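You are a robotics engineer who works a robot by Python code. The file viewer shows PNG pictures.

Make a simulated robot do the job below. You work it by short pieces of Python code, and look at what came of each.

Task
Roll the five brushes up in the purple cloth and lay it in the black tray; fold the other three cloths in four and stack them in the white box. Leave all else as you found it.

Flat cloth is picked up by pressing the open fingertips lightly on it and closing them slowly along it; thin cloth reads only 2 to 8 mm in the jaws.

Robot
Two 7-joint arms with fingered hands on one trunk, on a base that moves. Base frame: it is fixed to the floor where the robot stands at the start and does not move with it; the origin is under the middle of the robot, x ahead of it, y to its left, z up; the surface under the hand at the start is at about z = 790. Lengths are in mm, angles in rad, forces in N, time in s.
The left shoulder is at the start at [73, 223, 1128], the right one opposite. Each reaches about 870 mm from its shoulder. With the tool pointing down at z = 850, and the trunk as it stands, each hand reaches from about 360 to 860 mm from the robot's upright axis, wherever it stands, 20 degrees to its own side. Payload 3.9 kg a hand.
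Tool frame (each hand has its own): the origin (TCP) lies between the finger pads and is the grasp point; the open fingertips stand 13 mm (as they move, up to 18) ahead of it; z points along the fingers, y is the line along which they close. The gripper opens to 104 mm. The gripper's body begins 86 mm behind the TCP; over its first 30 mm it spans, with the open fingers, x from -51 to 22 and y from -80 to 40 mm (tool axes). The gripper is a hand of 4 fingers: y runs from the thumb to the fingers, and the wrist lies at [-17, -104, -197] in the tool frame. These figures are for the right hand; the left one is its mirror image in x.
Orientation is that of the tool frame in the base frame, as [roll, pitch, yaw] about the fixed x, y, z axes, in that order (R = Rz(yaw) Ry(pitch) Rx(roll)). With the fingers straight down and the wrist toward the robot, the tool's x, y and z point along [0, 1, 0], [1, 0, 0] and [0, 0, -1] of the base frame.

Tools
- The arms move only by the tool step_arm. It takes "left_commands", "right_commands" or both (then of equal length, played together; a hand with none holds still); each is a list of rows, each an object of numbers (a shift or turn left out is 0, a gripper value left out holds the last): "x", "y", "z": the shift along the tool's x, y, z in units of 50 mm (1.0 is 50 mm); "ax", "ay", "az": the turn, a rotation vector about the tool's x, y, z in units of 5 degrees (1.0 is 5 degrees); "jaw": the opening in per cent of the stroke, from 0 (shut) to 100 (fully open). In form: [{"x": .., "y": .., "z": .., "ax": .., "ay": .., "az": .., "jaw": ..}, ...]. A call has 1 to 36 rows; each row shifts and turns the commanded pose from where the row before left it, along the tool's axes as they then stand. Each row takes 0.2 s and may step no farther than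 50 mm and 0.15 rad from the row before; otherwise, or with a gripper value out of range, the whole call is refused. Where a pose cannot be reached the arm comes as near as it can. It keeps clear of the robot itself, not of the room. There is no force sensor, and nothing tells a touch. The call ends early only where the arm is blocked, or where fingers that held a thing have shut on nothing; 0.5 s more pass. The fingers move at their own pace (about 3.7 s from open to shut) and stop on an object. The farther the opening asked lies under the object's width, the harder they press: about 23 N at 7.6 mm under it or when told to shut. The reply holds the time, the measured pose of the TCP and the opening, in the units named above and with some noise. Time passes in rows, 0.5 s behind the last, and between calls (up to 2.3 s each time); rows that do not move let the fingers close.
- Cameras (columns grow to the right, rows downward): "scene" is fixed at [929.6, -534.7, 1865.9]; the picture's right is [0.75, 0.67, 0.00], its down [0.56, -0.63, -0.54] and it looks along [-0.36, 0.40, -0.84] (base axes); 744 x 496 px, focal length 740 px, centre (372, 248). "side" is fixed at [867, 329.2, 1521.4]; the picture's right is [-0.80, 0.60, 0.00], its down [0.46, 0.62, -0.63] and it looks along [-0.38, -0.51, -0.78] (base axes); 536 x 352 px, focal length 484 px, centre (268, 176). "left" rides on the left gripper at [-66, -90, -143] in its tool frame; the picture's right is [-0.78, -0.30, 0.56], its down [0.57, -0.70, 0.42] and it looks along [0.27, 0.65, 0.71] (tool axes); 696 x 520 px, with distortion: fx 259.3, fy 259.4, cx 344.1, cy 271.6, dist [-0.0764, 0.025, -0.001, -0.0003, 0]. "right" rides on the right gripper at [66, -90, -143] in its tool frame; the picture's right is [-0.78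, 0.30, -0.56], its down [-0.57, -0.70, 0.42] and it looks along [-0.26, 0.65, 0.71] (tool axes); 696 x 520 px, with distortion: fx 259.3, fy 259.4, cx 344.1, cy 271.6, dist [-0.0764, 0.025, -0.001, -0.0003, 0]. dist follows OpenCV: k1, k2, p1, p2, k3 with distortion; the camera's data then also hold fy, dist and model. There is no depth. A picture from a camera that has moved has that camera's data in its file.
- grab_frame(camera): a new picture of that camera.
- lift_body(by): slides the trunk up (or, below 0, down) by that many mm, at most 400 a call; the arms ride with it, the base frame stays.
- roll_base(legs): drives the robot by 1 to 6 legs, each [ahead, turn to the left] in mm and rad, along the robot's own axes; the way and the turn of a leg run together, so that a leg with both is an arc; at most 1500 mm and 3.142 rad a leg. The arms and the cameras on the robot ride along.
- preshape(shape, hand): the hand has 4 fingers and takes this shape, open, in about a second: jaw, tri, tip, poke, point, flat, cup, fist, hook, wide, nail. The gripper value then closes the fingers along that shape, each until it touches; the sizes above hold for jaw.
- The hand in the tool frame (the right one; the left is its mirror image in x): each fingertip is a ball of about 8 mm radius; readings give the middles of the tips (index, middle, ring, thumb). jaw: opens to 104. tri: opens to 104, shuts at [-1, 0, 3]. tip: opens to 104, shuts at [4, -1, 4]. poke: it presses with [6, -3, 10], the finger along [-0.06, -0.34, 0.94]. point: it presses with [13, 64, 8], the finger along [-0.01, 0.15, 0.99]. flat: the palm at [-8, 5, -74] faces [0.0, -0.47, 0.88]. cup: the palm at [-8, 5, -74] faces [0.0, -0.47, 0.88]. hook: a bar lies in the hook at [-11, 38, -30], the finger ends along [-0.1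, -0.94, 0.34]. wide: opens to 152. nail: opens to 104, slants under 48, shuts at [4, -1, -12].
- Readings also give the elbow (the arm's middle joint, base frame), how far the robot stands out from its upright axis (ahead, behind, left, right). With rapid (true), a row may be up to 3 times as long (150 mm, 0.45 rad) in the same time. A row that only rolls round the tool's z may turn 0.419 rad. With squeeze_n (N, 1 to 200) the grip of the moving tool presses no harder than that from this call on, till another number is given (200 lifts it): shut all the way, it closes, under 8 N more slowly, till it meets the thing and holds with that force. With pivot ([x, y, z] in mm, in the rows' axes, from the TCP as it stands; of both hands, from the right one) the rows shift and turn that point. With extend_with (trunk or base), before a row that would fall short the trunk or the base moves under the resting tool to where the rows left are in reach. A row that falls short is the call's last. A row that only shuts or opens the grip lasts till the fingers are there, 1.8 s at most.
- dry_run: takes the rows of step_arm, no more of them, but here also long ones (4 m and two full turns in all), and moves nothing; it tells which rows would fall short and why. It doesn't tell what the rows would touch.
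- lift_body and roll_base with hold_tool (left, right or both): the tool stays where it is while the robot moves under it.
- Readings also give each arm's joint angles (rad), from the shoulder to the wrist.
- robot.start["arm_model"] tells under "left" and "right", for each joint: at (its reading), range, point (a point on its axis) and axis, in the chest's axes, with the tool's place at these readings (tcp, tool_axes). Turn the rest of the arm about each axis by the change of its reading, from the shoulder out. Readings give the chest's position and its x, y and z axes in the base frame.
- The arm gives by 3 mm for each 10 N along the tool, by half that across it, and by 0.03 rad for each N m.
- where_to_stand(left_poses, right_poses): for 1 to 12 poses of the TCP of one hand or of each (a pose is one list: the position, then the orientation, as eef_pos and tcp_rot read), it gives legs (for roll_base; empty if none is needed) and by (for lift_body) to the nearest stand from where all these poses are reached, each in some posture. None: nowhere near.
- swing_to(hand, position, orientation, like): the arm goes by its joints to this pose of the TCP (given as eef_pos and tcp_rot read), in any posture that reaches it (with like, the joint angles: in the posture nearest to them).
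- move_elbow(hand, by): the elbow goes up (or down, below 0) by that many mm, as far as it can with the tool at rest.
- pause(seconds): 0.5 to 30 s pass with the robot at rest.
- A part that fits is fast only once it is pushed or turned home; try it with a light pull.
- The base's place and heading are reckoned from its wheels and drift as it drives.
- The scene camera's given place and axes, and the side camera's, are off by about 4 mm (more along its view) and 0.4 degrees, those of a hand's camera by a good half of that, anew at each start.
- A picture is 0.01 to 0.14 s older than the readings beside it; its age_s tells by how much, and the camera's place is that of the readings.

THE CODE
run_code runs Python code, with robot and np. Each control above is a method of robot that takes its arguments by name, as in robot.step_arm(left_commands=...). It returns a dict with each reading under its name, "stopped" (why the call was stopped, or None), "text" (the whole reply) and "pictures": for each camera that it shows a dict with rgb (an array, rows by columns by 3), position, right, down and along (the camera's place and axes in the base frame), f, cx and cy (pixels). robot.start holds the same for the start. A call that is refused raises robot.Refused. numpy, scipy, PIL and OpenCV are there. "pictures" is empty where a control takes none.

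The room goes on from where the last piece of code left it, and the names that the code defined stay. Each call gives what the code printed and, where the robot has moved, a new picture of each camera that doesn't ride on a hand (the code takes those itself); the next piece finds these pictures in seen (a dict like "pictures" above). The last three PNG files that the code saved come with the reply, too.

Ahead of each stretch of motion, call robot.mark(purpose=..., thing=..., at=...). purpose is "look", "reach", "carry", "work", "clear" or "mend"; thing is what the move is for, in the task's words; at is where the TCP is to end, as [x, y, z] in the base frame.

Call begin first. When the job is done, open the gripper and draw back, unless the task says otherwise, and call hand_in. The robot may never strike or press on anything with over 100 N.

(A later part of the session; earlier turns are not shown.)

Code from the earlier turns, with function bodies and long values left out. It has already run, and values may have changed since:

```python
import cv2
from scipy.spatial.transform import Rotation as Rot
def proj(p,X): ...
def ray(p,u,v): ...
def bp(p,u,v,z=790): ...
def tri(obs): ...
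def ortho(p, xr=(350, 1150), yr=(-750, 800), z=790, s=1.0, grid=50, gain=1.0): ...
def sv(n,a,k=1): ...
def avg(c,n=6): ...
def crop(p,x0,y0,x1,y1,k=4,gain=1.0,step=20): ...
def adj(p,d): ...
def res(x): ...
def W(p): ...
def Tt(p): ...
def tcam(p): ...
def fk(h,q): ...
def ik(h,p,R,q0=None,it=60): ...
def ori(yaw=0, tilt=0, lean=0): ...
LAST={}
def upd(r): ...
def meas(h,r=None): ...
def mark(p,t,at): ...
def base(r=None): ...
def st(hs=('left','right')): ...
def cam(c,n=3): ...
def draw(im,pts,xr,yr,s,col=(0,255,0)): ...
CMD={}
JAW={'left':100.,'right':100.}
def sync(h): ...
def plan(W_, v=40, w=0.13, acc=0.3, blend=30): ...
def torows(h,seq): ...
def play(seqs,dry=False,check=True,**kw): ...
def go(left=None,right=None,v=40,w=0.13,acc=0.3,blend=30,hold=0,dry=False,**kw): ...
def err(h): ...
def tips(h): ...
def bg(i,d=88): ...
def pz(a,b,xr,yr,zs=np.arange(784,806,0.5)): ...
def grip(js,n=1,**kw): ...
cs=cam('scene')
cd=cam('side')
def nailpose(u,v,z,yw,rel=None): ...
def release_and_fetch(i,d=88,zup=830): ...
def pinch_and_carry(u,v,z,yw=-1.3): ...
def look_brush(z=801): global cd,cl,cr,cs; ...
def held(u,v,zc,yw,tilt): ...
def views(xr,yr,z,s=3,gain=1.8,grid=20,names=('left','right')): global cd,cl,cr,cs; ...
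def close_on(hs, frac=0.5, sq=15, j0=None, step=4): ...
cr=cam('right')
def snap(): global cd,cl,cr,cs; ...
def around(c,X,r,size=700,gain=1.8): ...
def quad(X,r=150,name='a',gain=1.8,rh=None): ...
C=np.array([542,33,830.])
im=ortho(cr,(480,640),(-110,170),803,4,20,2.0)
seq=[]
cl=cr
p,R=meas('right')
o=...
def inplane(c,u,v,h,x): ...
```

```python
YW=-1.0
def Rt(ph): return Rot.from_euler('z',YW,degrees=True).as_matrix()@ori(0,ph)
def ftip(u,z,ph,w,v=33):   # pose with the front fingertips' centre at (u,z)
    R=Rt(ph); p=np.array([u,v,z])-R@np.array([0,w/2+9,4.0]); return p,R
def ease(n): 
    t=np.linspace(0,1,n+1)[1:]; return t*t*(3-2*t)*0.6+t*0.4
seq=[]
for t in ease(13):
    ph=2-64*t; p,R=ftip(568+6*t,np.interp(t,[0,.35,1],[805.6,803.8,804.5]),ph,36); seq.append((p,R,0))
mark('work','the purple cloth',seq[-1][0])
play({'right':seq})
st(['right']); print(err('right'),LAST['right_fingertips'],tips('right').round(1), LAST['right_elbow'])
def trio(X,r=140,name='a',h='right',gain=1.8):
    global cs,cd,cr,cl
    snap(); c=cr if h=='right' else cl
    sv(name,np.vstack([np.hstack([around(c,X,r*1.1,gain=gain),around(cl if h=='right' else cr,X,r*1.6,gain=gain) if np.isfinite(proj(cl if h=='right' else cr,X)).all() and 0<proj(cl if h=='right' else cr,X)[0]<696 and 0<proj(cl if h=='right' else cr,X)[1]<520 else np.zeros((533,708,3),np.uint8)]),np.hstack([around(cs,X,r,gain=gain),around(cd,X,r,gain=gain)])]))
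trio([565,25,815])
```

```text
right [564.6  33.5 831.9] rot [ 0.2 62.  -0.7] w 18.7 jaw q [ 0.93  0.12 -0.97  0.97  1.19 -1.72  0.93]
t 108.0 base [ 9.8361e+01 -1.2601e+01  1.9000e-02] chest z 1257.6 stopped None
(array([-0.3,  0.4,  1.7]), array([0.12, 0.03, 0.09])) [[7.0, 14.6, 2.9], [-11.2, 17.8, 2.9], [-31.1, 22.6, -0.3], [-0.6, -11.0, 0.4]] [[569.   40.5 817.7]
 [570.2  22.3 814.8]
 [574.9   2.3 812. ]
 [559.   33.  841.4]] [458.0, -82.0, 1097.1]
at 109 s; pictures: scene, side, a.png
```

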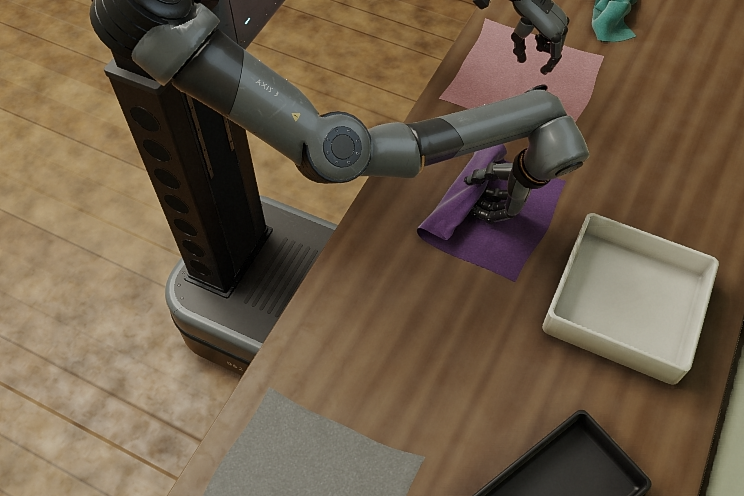

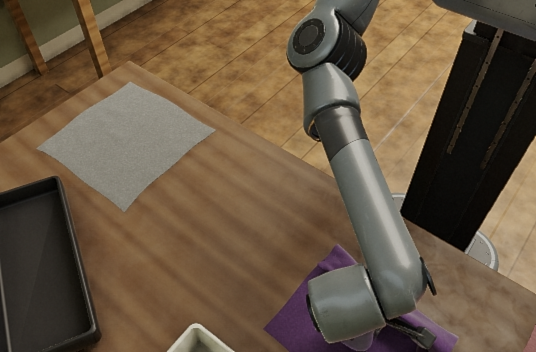

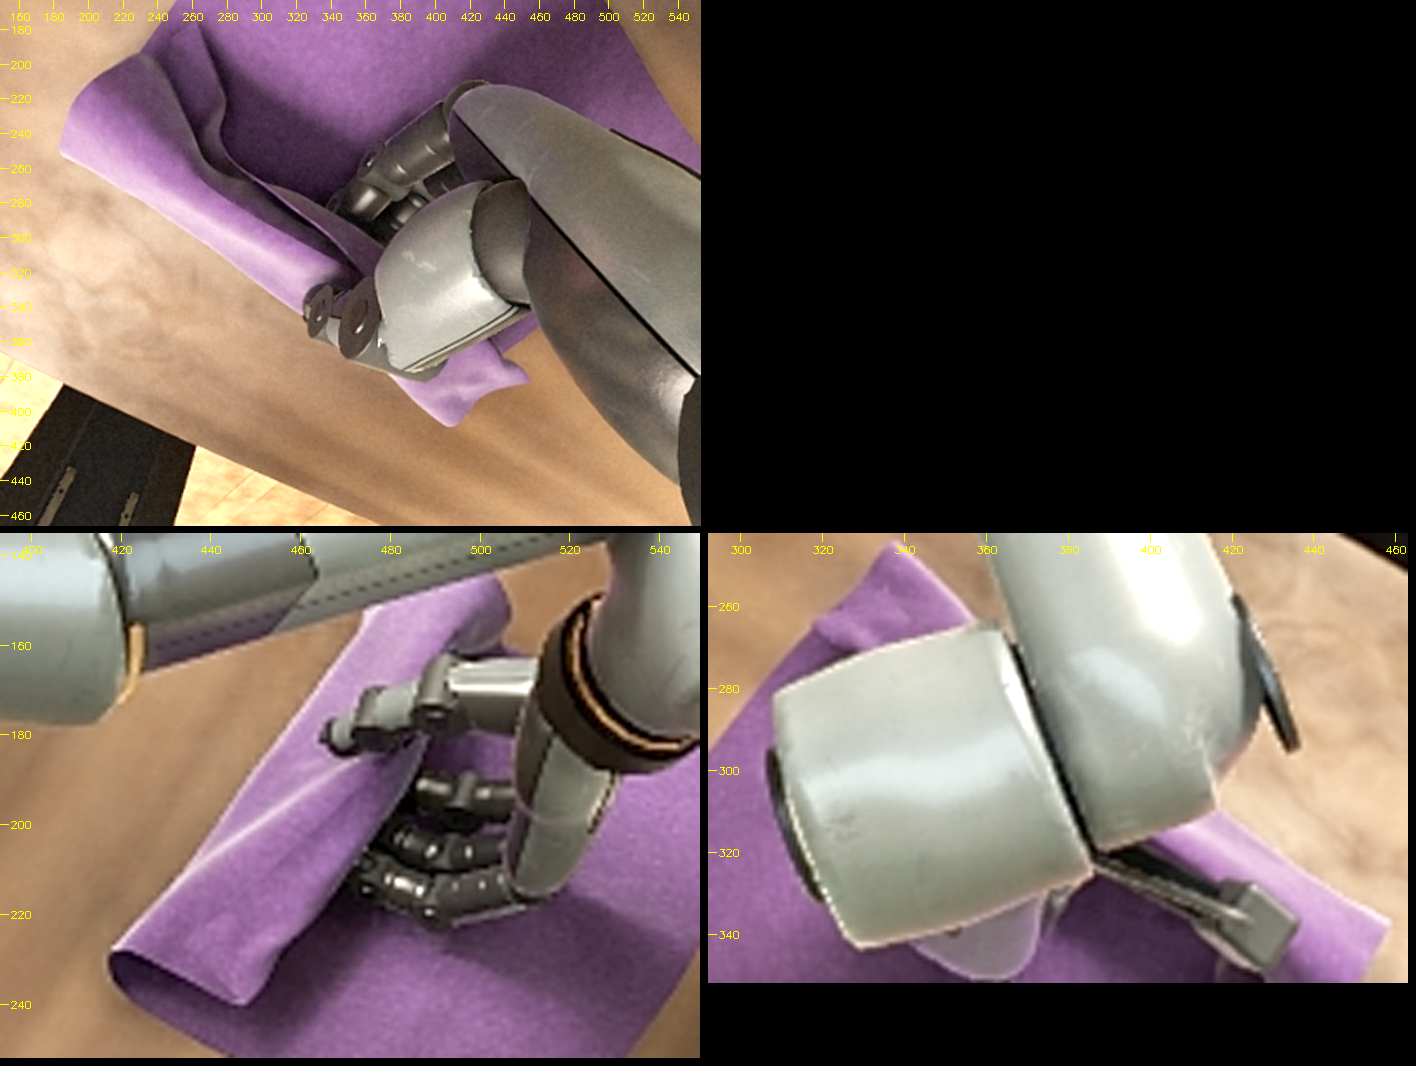

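```python
cs=cam('scene',10)
a=crop(cs,400,130,540,290,6,1.0).astype(float)/255; a=(255*np.clip(a*2.5,0,1)**0.8).astype(np.uint8); sv('a',a)
sv('b',np.hstack([ortho(c,(460,740),(-120,180),812,2.5,20,2.2) for c in(cs,cr)]))
sv('c',crop(cl,0,0,696,520,1.5,1.5))
```

```text
at 112 s; pictures: a.png, b.png, c.png
```

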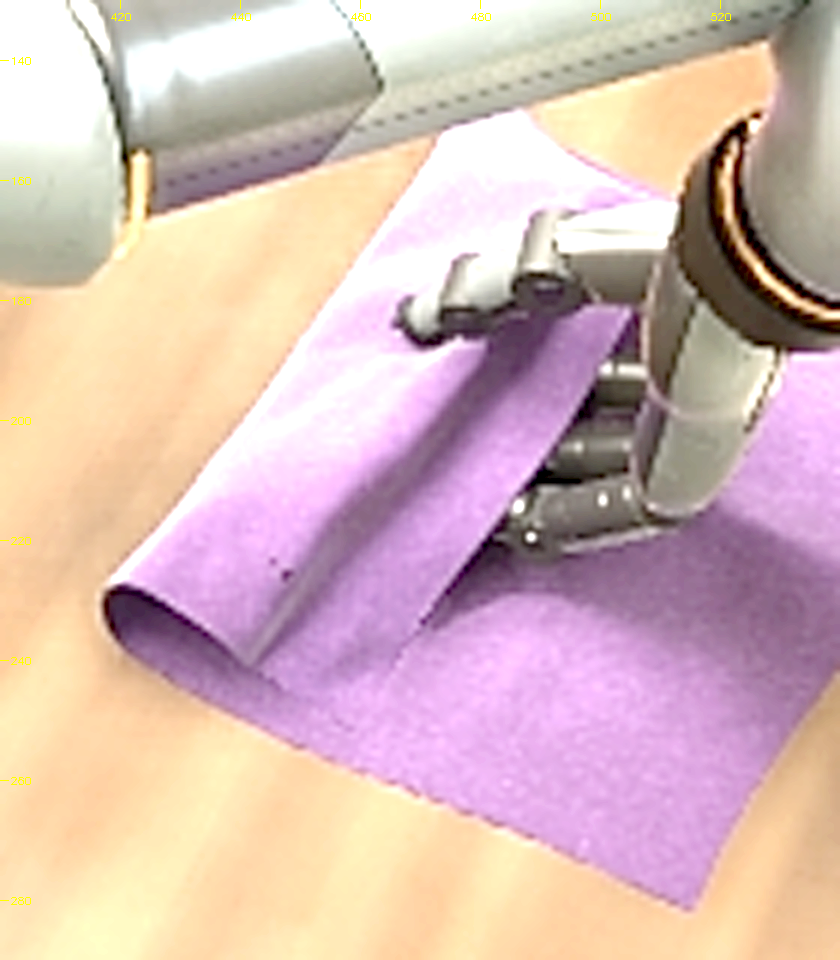

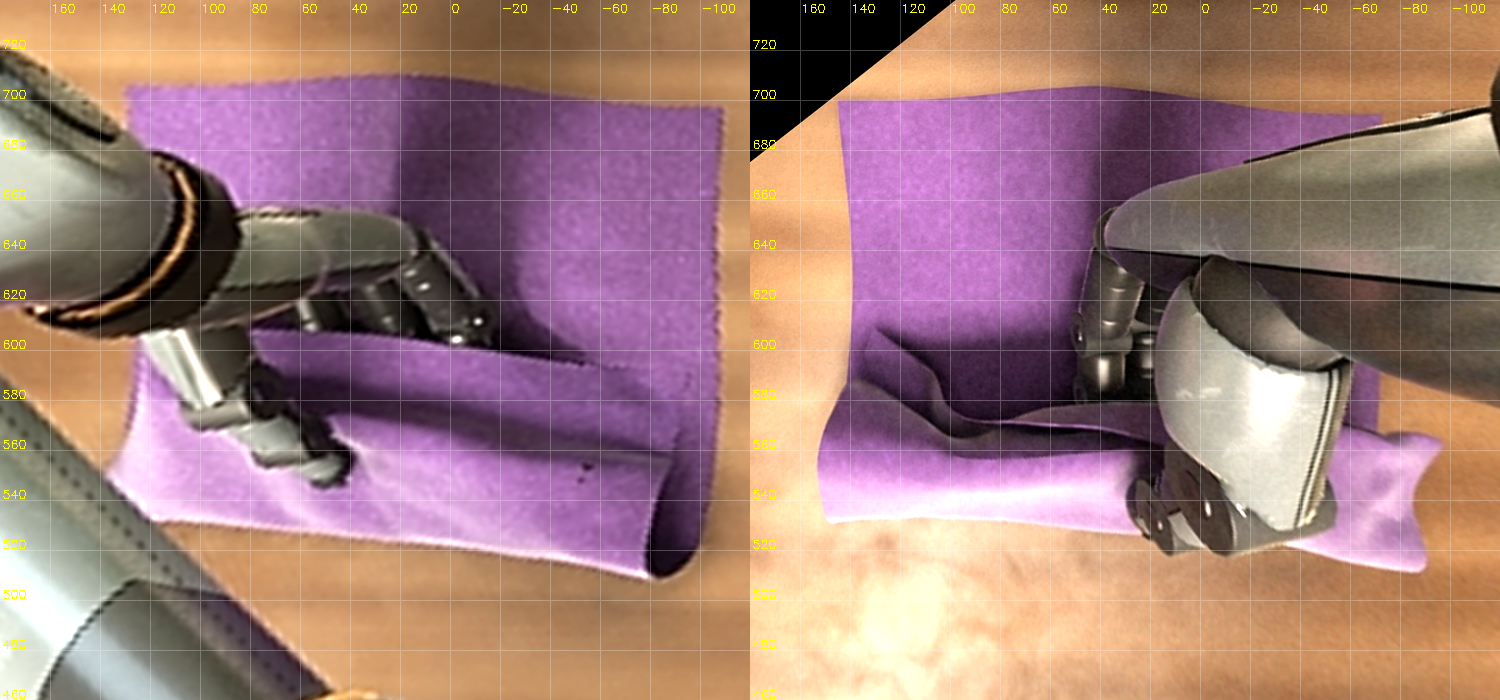

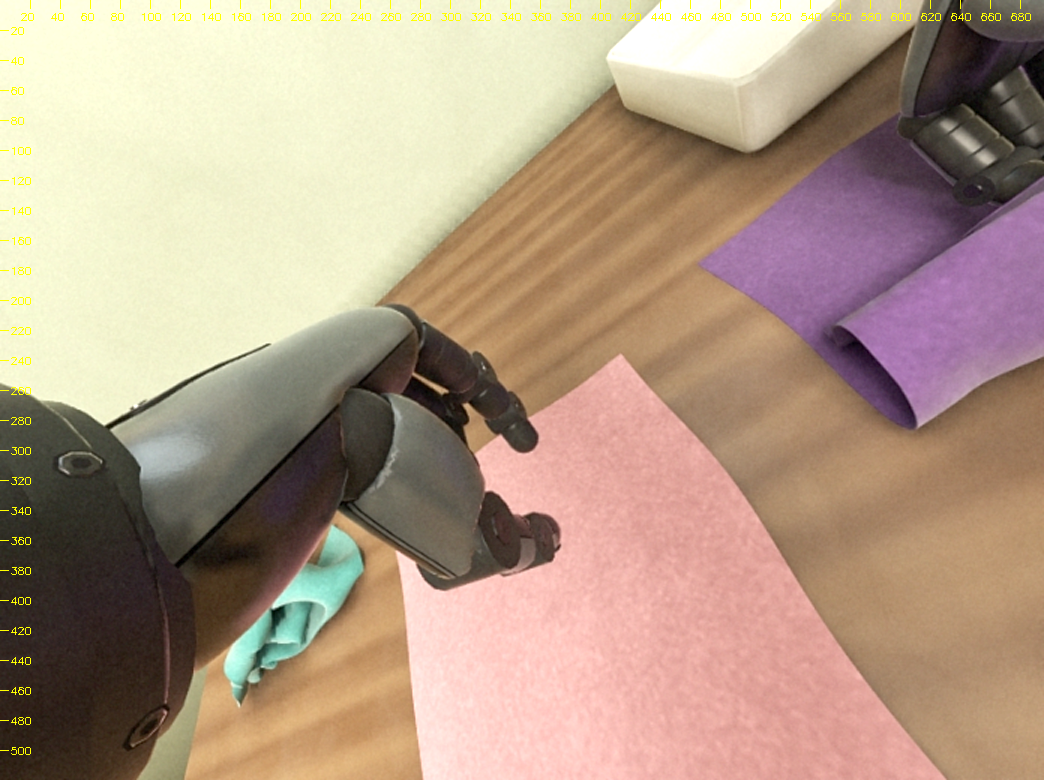

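```python
mark('mend','the purple cloth',[548,33,823])
go(right=[dict(p=[548,33,822.5],R=Rt(-36))],v=12,w=0.1)
st(['right']); print(err('right'),tips('right').round(1))
w0=LAST['right_grip_width']; seq=[]
for k in range(1,11):
    w=min(56,w0+2+4.5*k); t=k/10
    u=560+52*(t*t*(3-2*t)*0.5+t*0.5); p,R=ftip(u,810+3*t,-36,min(56,w0+4.5*(k-0.5))); seq.append((p,R,w/1.04))
mark('clear','the purple cloth',seq[-1][0])
play({'right':seq})
robot.pause(seconds=1.0)
st(['right']); print(err('right'),tips('right').round(1))
trio([565,25,815])
sv('b',np.hstack([ortho(c,(460,740),(-120,180),812,2.5,20,2.2) for c in(cs,cr)]))
```

```text
right [547.8  33.7 824.8] rot [ 0.2 36.1 -0.9] w 0.7 jaw q [ 0.76  0.38 -1.14  1.6   0.83 -1.55  1.27]
t 113.6 base [ 9.8361e+01 -1.2601e+01  1.9000e-02] chest z 1258.0 stopped None
(array([-0.2,  0.7,  2.3]), array([ 0.17,  0.13, -0.02])) [[551.7  41.1 816.8]
 [552.5  22.5 816.4]
 [562.9   2.4 813.3]
 [542.3  33.7 825.4]]
right [589.5  33.8 835.2] rot [ 0.2 36.2 -0.9] w 44.7 jaw q [ 0.85  0.34 -1.11  1.46  0.89 -1.52  1.2 ]
t 116.1 base [ 9.8361e+01 -1.2601e+01  1.9000e-02] chest z 1257.6 stopped None
(array([0. , 0.4, 0.9]), array([ 0.18,  0.18, -0.02])) [[612.3  44.1 813. ]
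 [612.3  21.9 812.4]
 [614.3   2.  815.7]
 [561.3  33.2 851.2]]
at 117 s; pictures: scene, side, a.png, b.png
```

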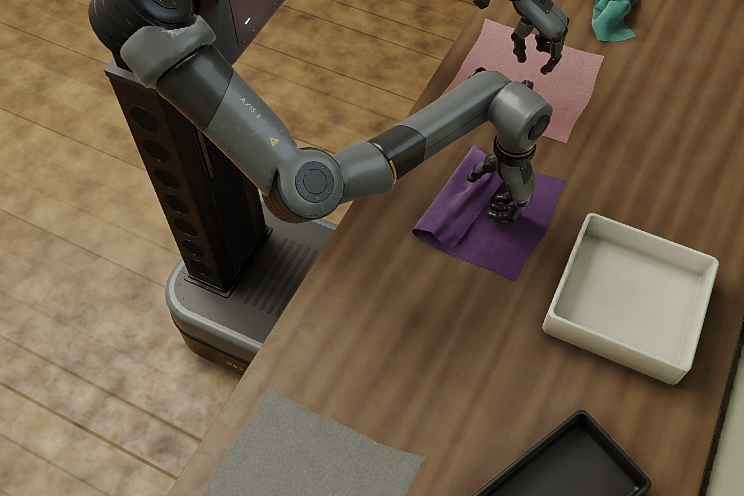

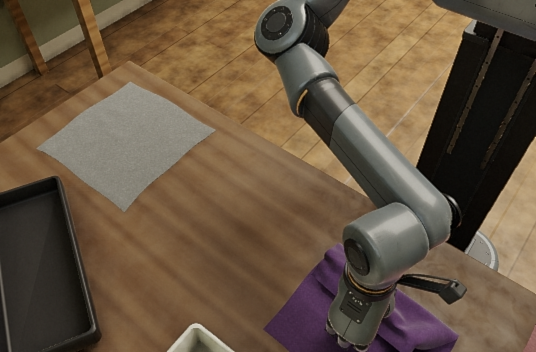

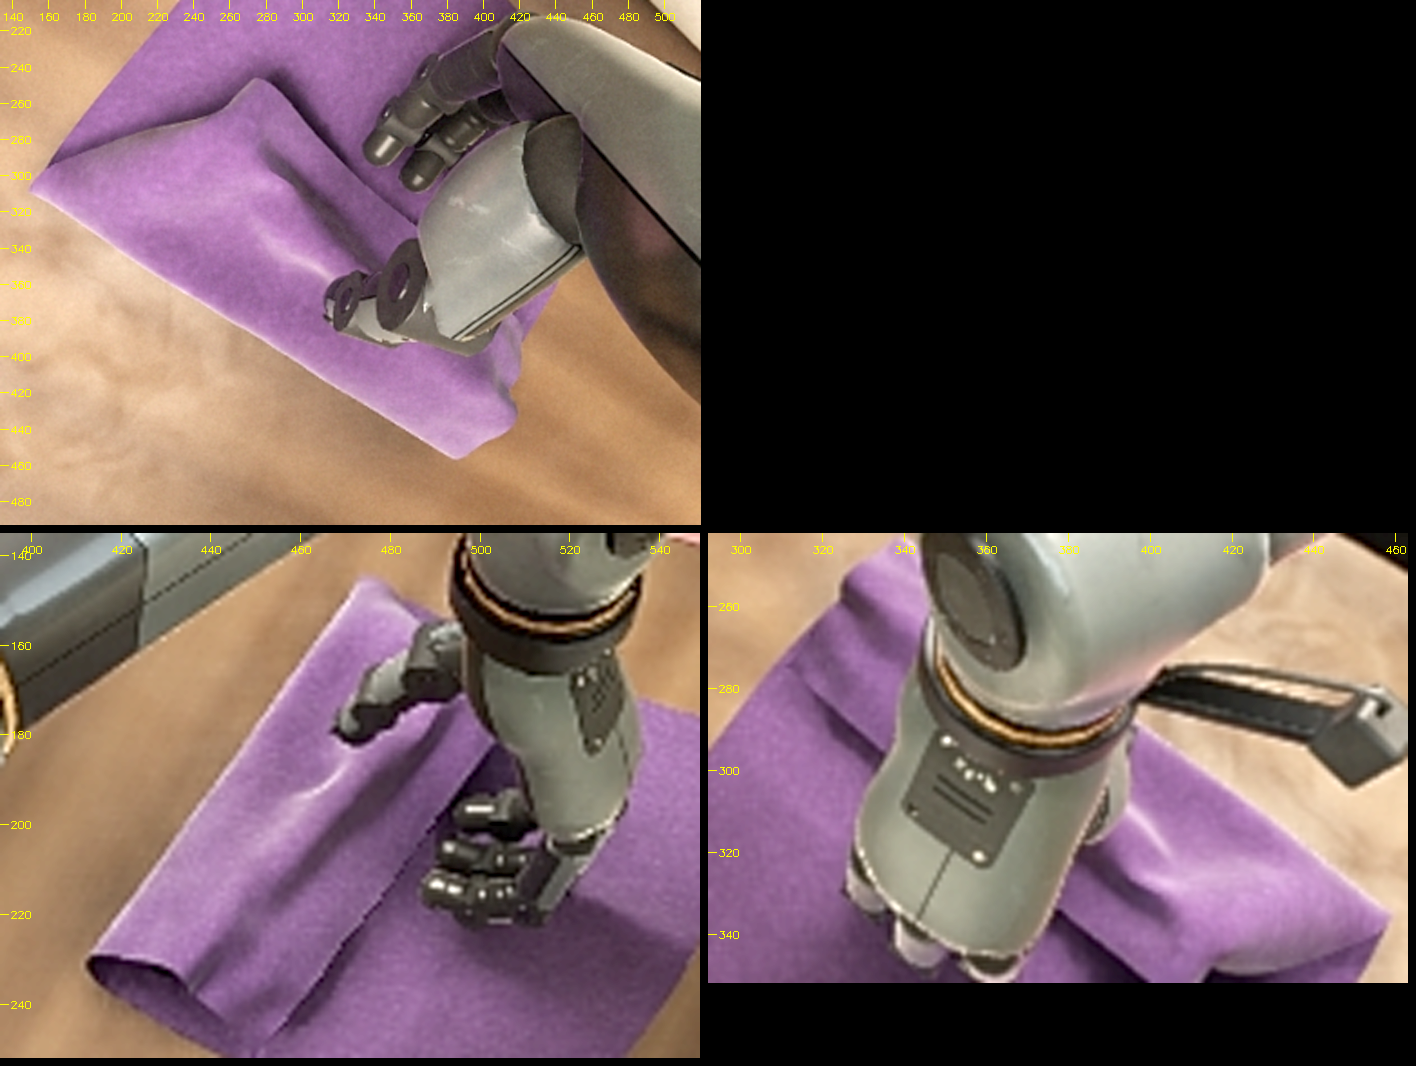

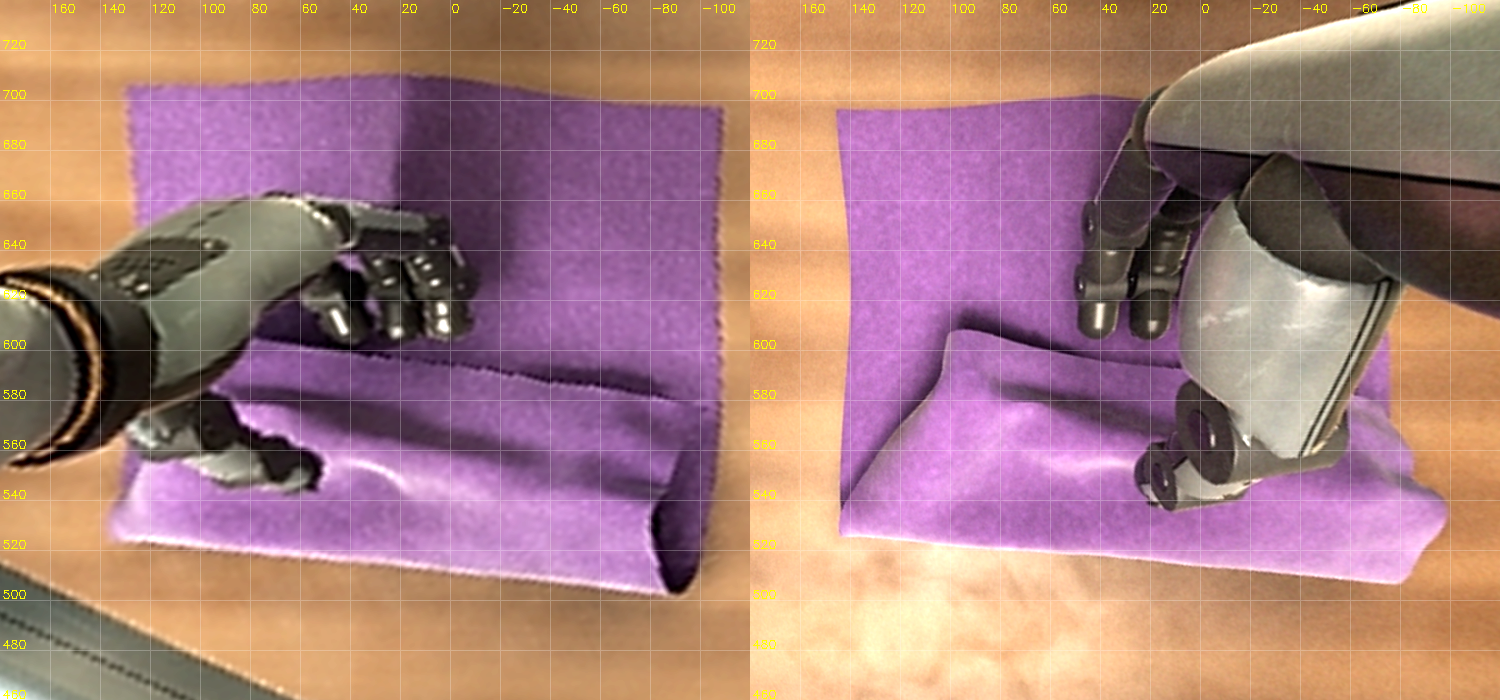

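```python
mark('reach','the purple cloth',[672,-86,830])
go(right=[dict(p=[600,30,868],R=Rt(-25),r=20),dict(p=[665,-85,862],R=ori(0,1.2))],v=30)
upd(robot.preshape(shape='tip',hand='right')); JAW['right']=100.
go(right=[dict(p=[670,-85,826],R=ori(0,1.2),jaw=29)],left=[dict(p=[676,134,826],R=ori(0,1.2),jaw=29)],v=14,hold=1)
st()
for h in CMD: print(h,err(h),LAST[h+'_fingertips'][0],LAST[h+'_fingertips'][3],tips(h).round(1)[[0,3]])
snap()
xr=(560,740);yr=(-130,190)
sv('a',np.vstack([draw(ortho(cl,xr,yr,791.3,3.5,20,1.8),tips('left')[[0,3]],xr,yr,3.5),draw(ortho(cr,xr,yr,794,3.5,20,1.8),tips('right')[[0,3]],xr,yr,3.5)]))
sv('b',np.hstack([ortho(c,(460,740),(-120,180),808,2.5,20,2.2) for c in(cs,cd)]))
```

```text
left [676.2 134.5 826.4] rot [-0.1 -1.3 -0.1] w 31.2 tip q [ 0.18  0.23 -0.48  1.66 -0.06 -1.13  0.58]
right [670.1 -84.2 827.5] rot [-0.2 -1.1 -0.1] w 30.6 tip q [ 0.66  0.72 -1.22  1.73  0.2  -1.13  1.39]
t 124.3 base [ 9.8361e+01 -1.2601e+01  1.9000e-02] chest z 1257.8 stopped None
left (array([0.2, 0.5, 0.4]), array([-0.11, -0.09, -0.1 ])) [-9.0, 23.4, 4.9] [0.4, -23.7, 3.7] [[699.7 125.5 822. ]
 [652.6 135.  822.2]]
right (array([0.1, 0.8, 1.5]), array([-0.17,  0.08, -0.11])) [9.3, 22.2, 4.3] [-0.1, -24.0, 3.0] [[692.4 -75.  823.6]
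 [646.2 -84.3 824. ]]
at 124 s; pictures: scene, side, a.png, b.png
```

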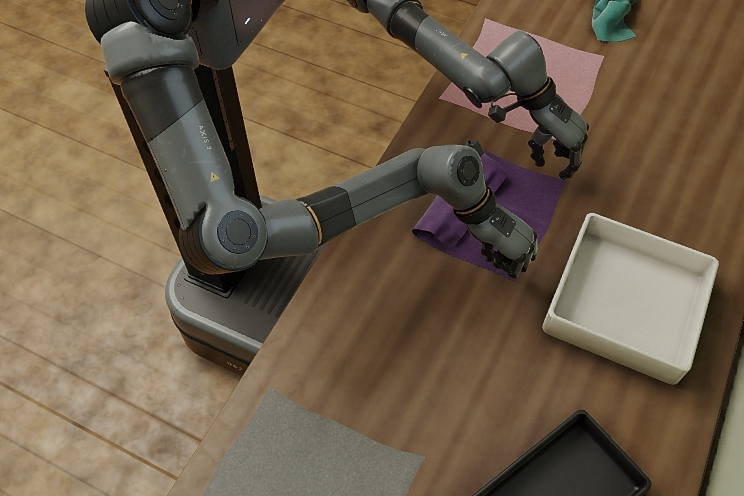

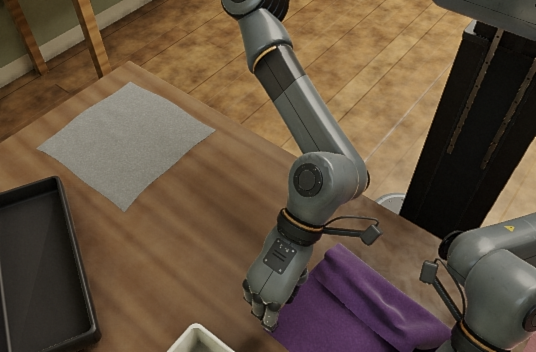

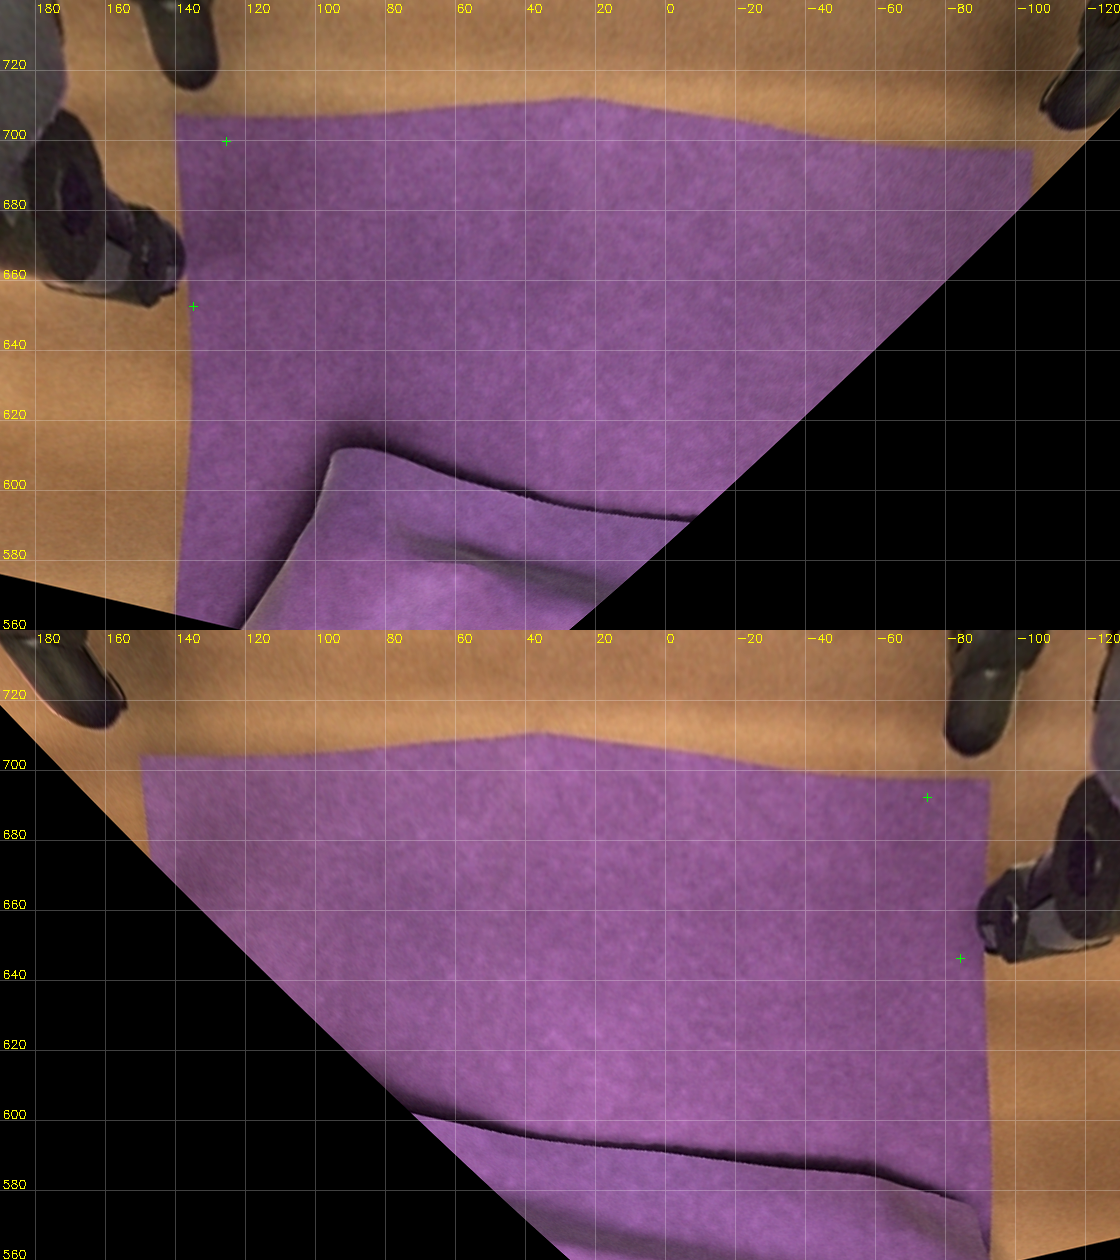

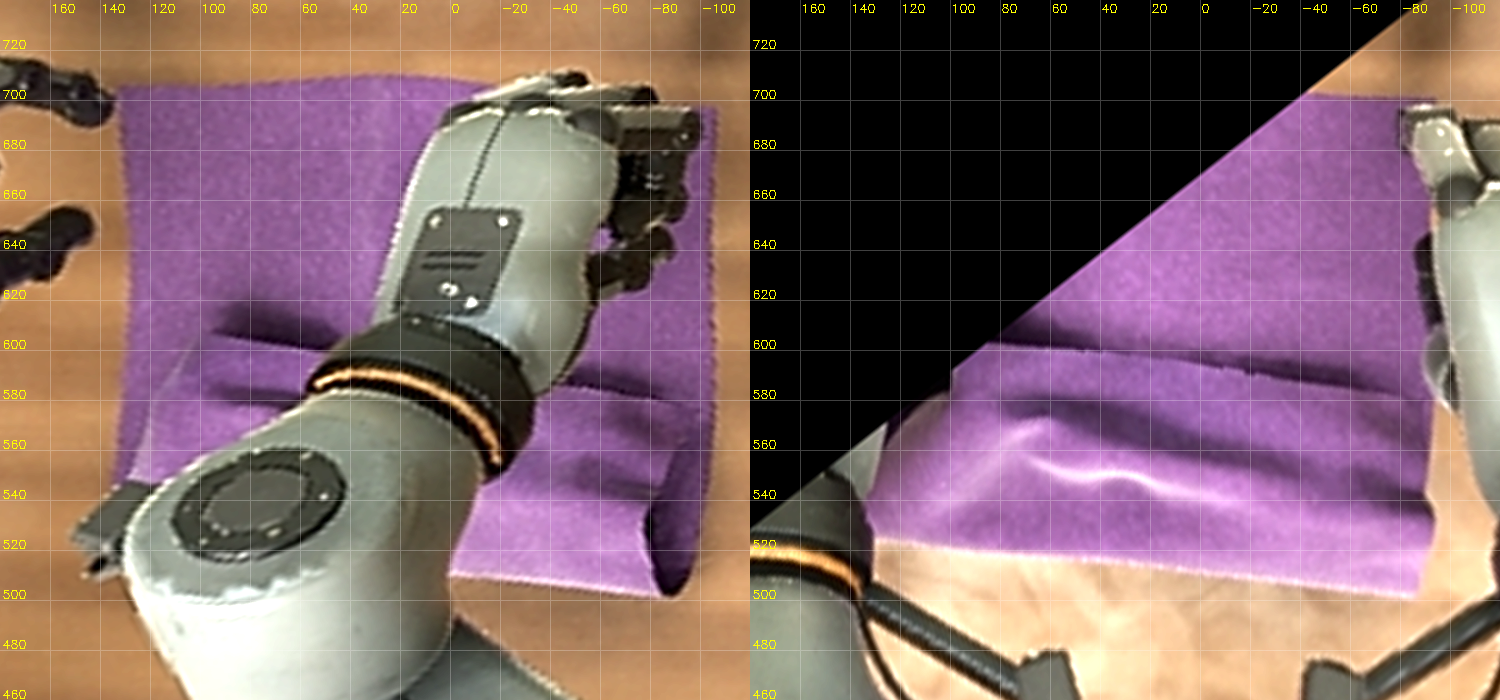

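```python
cl=cam('left',8); cr=cam('right',8)
def hp(I,s1=1.0,s2=6):
    I=I.astype(np.float32).mean(2); return cv2.GaussianBlur(I,(0,0),s1)-cv2.GaussianBlur(I,(0,0),s2)
def shiftcam(c,d):
    q=dict(c); q['position']=c['position']+np.array(d); return q
def regis(a,b,xr,yr,z,s=2):
    A=hp(ortho(a,xr,yr,z,s,0));B=hp(ortho(b,xr,yr,z,s,0)); m=int(20*s)
    r=cv2.matchTemplate(B,A[m:-m,m:-m],cv2.TM_CCOEFF_NORMED); _,mx,_,loc=cv2.minMaxLoc(r)
    return np.array([(loc[1]-m)/s,(loc[0]-m)/s,0]),mx   # add to b to match a
d,mx=regis(cr,shiftcam(cl,[0,0,2.7]),(595,720),(-20,90),794); print(d,mx)
cl2=shiftcam(cl,d+[0,0,2.7])
def sweep(cs_,xr,yr,zs,s=2,win=(31,9)):
    best=None;vol=[]
    for z in zs:
        A,B=[hp(ortho(c,xr,yr,z,s,0)) for c in cs_]; f=lambda I:cv2.blur(I,win)
        vol.append(f(A*B)/np.sqrt(f(A*A)*f(B*B)+1e-4))
    vol=np.array(vol); return np.array(zs)[vol.argmax(0)],vol.max(0)
xr=(520,630);yr=(-20,80)
Z,Cf=sweep([cr,cl2],xr,yr,np.arange(790,835,1.0),win=(41,7))
for u in range(625,520,-4):
    i=int((xr[1]-u)*2); print(u,[(int(Z[i,int((yr[1]-v)*2)]),round(float(Cf[i,int((yr[1]-v)*2)]),1)) for v in(50,35,20,5)])
sv('a',np.hstack([crop(cl,348,260,696,520,2.2,1.8),crop(cr,0,260,348,520,2.2,1.8)]))
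```

```text
[-1. 10.  0.] 0.7303540706634521
625 [(793, 0.9), (792, 0.9), (793, 0.8), (794, 0.5)]
621 [(793, 0.8), (793, 0.8), (793, 0.9), (793, 0.6)]
617 [(793, 0.9), (793, 0.9), (793, 0.8), (793, 0.7)]
613 [(793, 0.8), (793, 0.7), (793, 0.7), (794, 0.6)]
609 [(793, 0.9), (793, 0.9), (792, 0.7), (793, 0.7)]
605 [(792, 1.0), (792, 0.8), (793, 0.7), (793, 0.6)]
601 [(794, 1.0), (793, 0.9), (793, 0.8), (793, 0.6)]
597 [(793, 0.9), (790, 0.9), (804, 0.9), (790, 0.8)]
593 [(790, 0.8), (790, 0.7), (790, 0.5), (790, 0.3)]
589 [(791, 0.6), (800, 0.9), (790, 0.8), (831, 0.4)]
585 [(790, 0.3), (800, 0.7), (809, 0.6), (809, 0.1)]
581 [(790, 0.3), (804, 0.8), (806, 0.4), (813, 0.1)]
577 [(805, 0.5), (805, 0.4), (792, 0.3), (834, -0.1)]
573 [(811, 0.5), (832, 0.4), (810, 0.4), (831, 0.0)]
569 [(799, 0.6), (799, 0.3), (827, 0.4), (805, 0.2)]
565 [(826, 0.1), (808, 0.1), (813, 0.3), (790, 0.2)]
561 [(814, 0.1), (796, 0.1), (802, 0.3), (790, 0.0)]
557 [(801, 0.1), (790, 0.1), (790, 0.3), (834, 0.0)]
553 [(790, 0.1), (790, 0.0), (790, 0.1), (834, 0.0)]
549 [(790, 0.0), (790, 0.0), (790, 0.0), (834, 0.0)]
545 [(808, 0.0), (790, 0.0), (790, 0.0), (834, 0.0)]
541 [(808, 0.0), (790, 0.0), (790, 0.0), (834, 0.0)]
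537 [(808, 0.0), (827, 0.0), (791, 0.0), (834, 0.0)]
533 [(808, 0.0), (827, 0.0), (791, 0.0), (834, 0.0)]
529 [(808, 0.0), (827, 0.0), (791, 0.0), (834, 0.0)]
525 [(808, 0.0), (827, 0.0), (791, 0.0), (834, 0.0)]
521 [(808, 0.0), (827, 0.0), (791, 0.0), (834, 0.0)]
at 124 s; pictures: a.png
```

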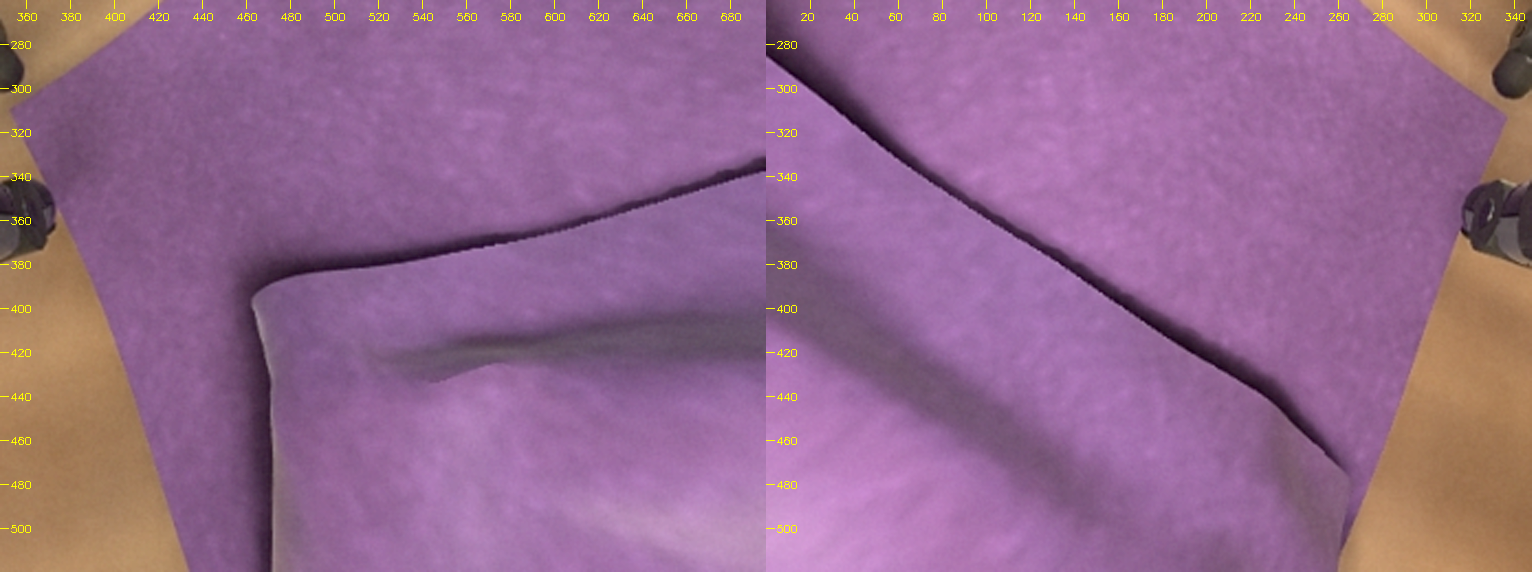

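```python
mark('reach','the purple cloth',[671,-82,803])
go(right=[dict(p=[671,-82,810],r=3),dict(p=[671,-82,802.3],v=3)],left=[dict(p=[679.5,129.5,808]),dict(p=[679.5,129.5,800.6])],v=10)
for h in CMD: print(h,err(h),tips(h).round(1)[[0,3]])
close_on(['left','right'],-0.2)
for h in CMD: print(h,LAST[h+'_grip_width'],err(h),tips(h).round(1)[[0,3]])
def tipview(name='a'):
    global cl,cr
    cl=cam('left');cr=cam('right')
    sv(name,np.hstack([crop(cl,280,230,460,410,4,1.8),crop(cr,230,230,410,410,4,1.8)]))
tipview()
```

```text
left (array([ 0.9, -0.2,  2.6]), array([-0.11, -0.21, -0.1 ])) [[703.9 120.3 798.9]
 [656.8 129.8 798.9]]
right (array([-0.1,  1.2,  4.1]), array([-0.11,  0.02,  0.01])) [[693.1 -71.5 802.5]
 [646.9 -80.9 802.9]]
left 0.0 (array([0.5, 0.7, 0.8]), array([-0.11, -0.21, -0.1 ])) [[670.  124.2 798.9]
 [675.2 135.5 800.2]]
right 0.0 (array([0.1, 0.5, 2.1]), array([ 0.  ,  0.02, -0.1 ])) [[663.  -75.8 802.2]
 [666.2 -86.5 803.6]]
at 130 s; pictures: scene, side, a.png
```

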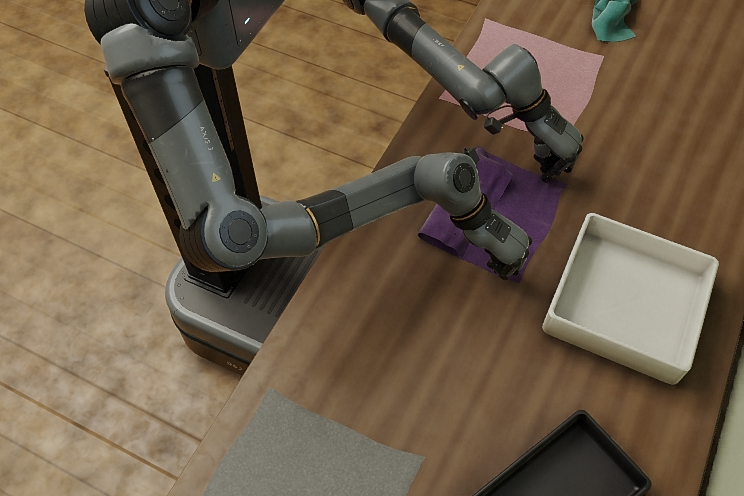

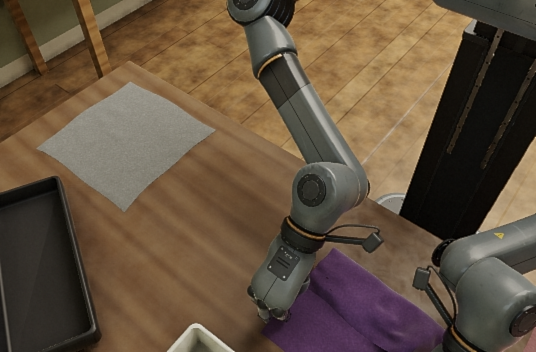

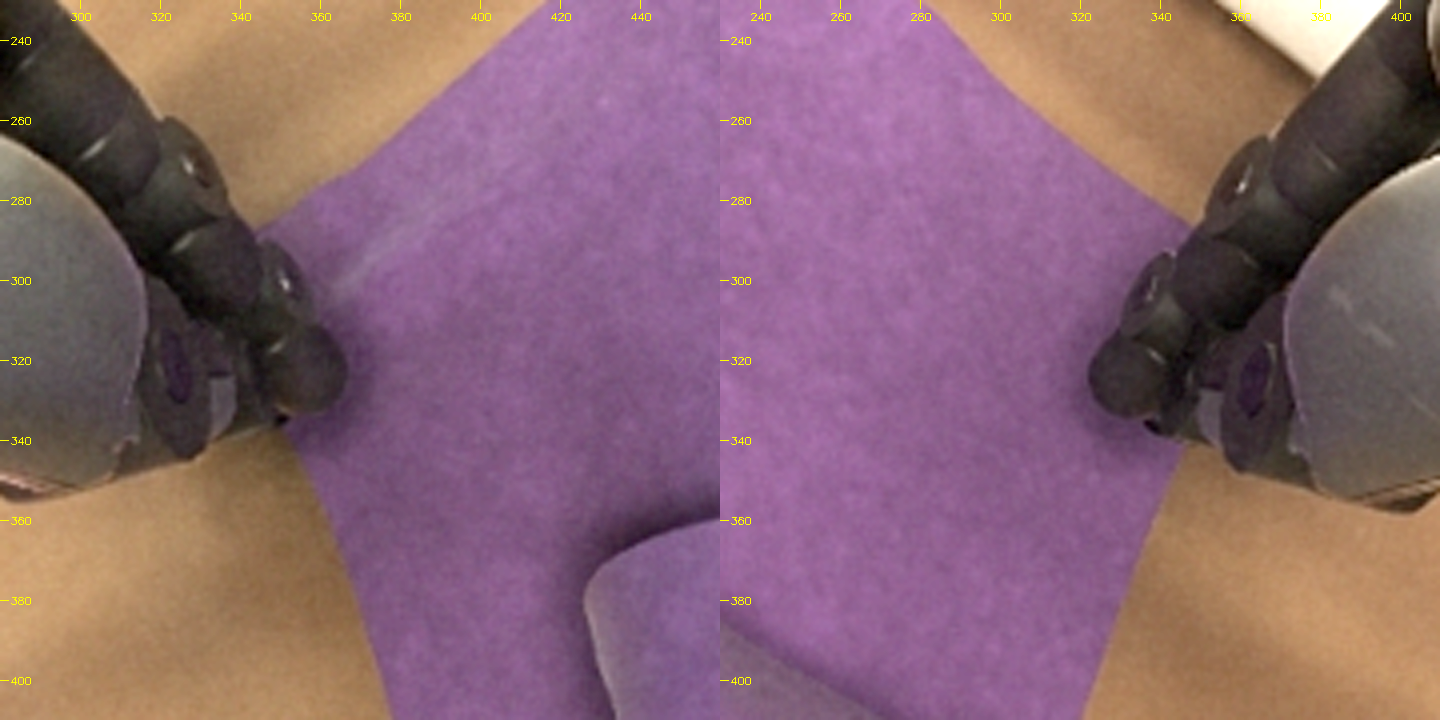

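```python
snap()
xr=(560,740);yr=(-130,190)
sv('a',np.vstack([draw(ortho(cl,xr,yr,791.3,3.5,20,1.8),tips('left')[[0,3]],xr,yr,3.5),draw(ortho(cr,xr,yr,794,3.5,20,1.8),tips('right')[[0,3]],xr,yr,3.5)]))
sv('b',np.hstack([around(cl,tips('right')[0],60,gain=2.2),around(cr,tips('left')[0],60,gain=2.2)]))
sv('c',np.hstack([ortho(c,(460,740),(-120,180),808,2.5,20,2.2) for c in(cs,cd)]))
print(LAST['left_fingertips'],LAST['right_fingertips'])
```

```text
[[-6.0, -4.4, 2.4], [11.3, -1.1, -53.6], [30.5, -5.3, -64.6], [5.3, 0.8, 1.2]] [[5.7, -2.5, 2.1], [-11.1, -2.3, -54.0], [-29.5, -6.6, -63.3], [-5.0, 0.7, 0.8]]
at 133 s; pictures: a.png, b.png, c.png
```

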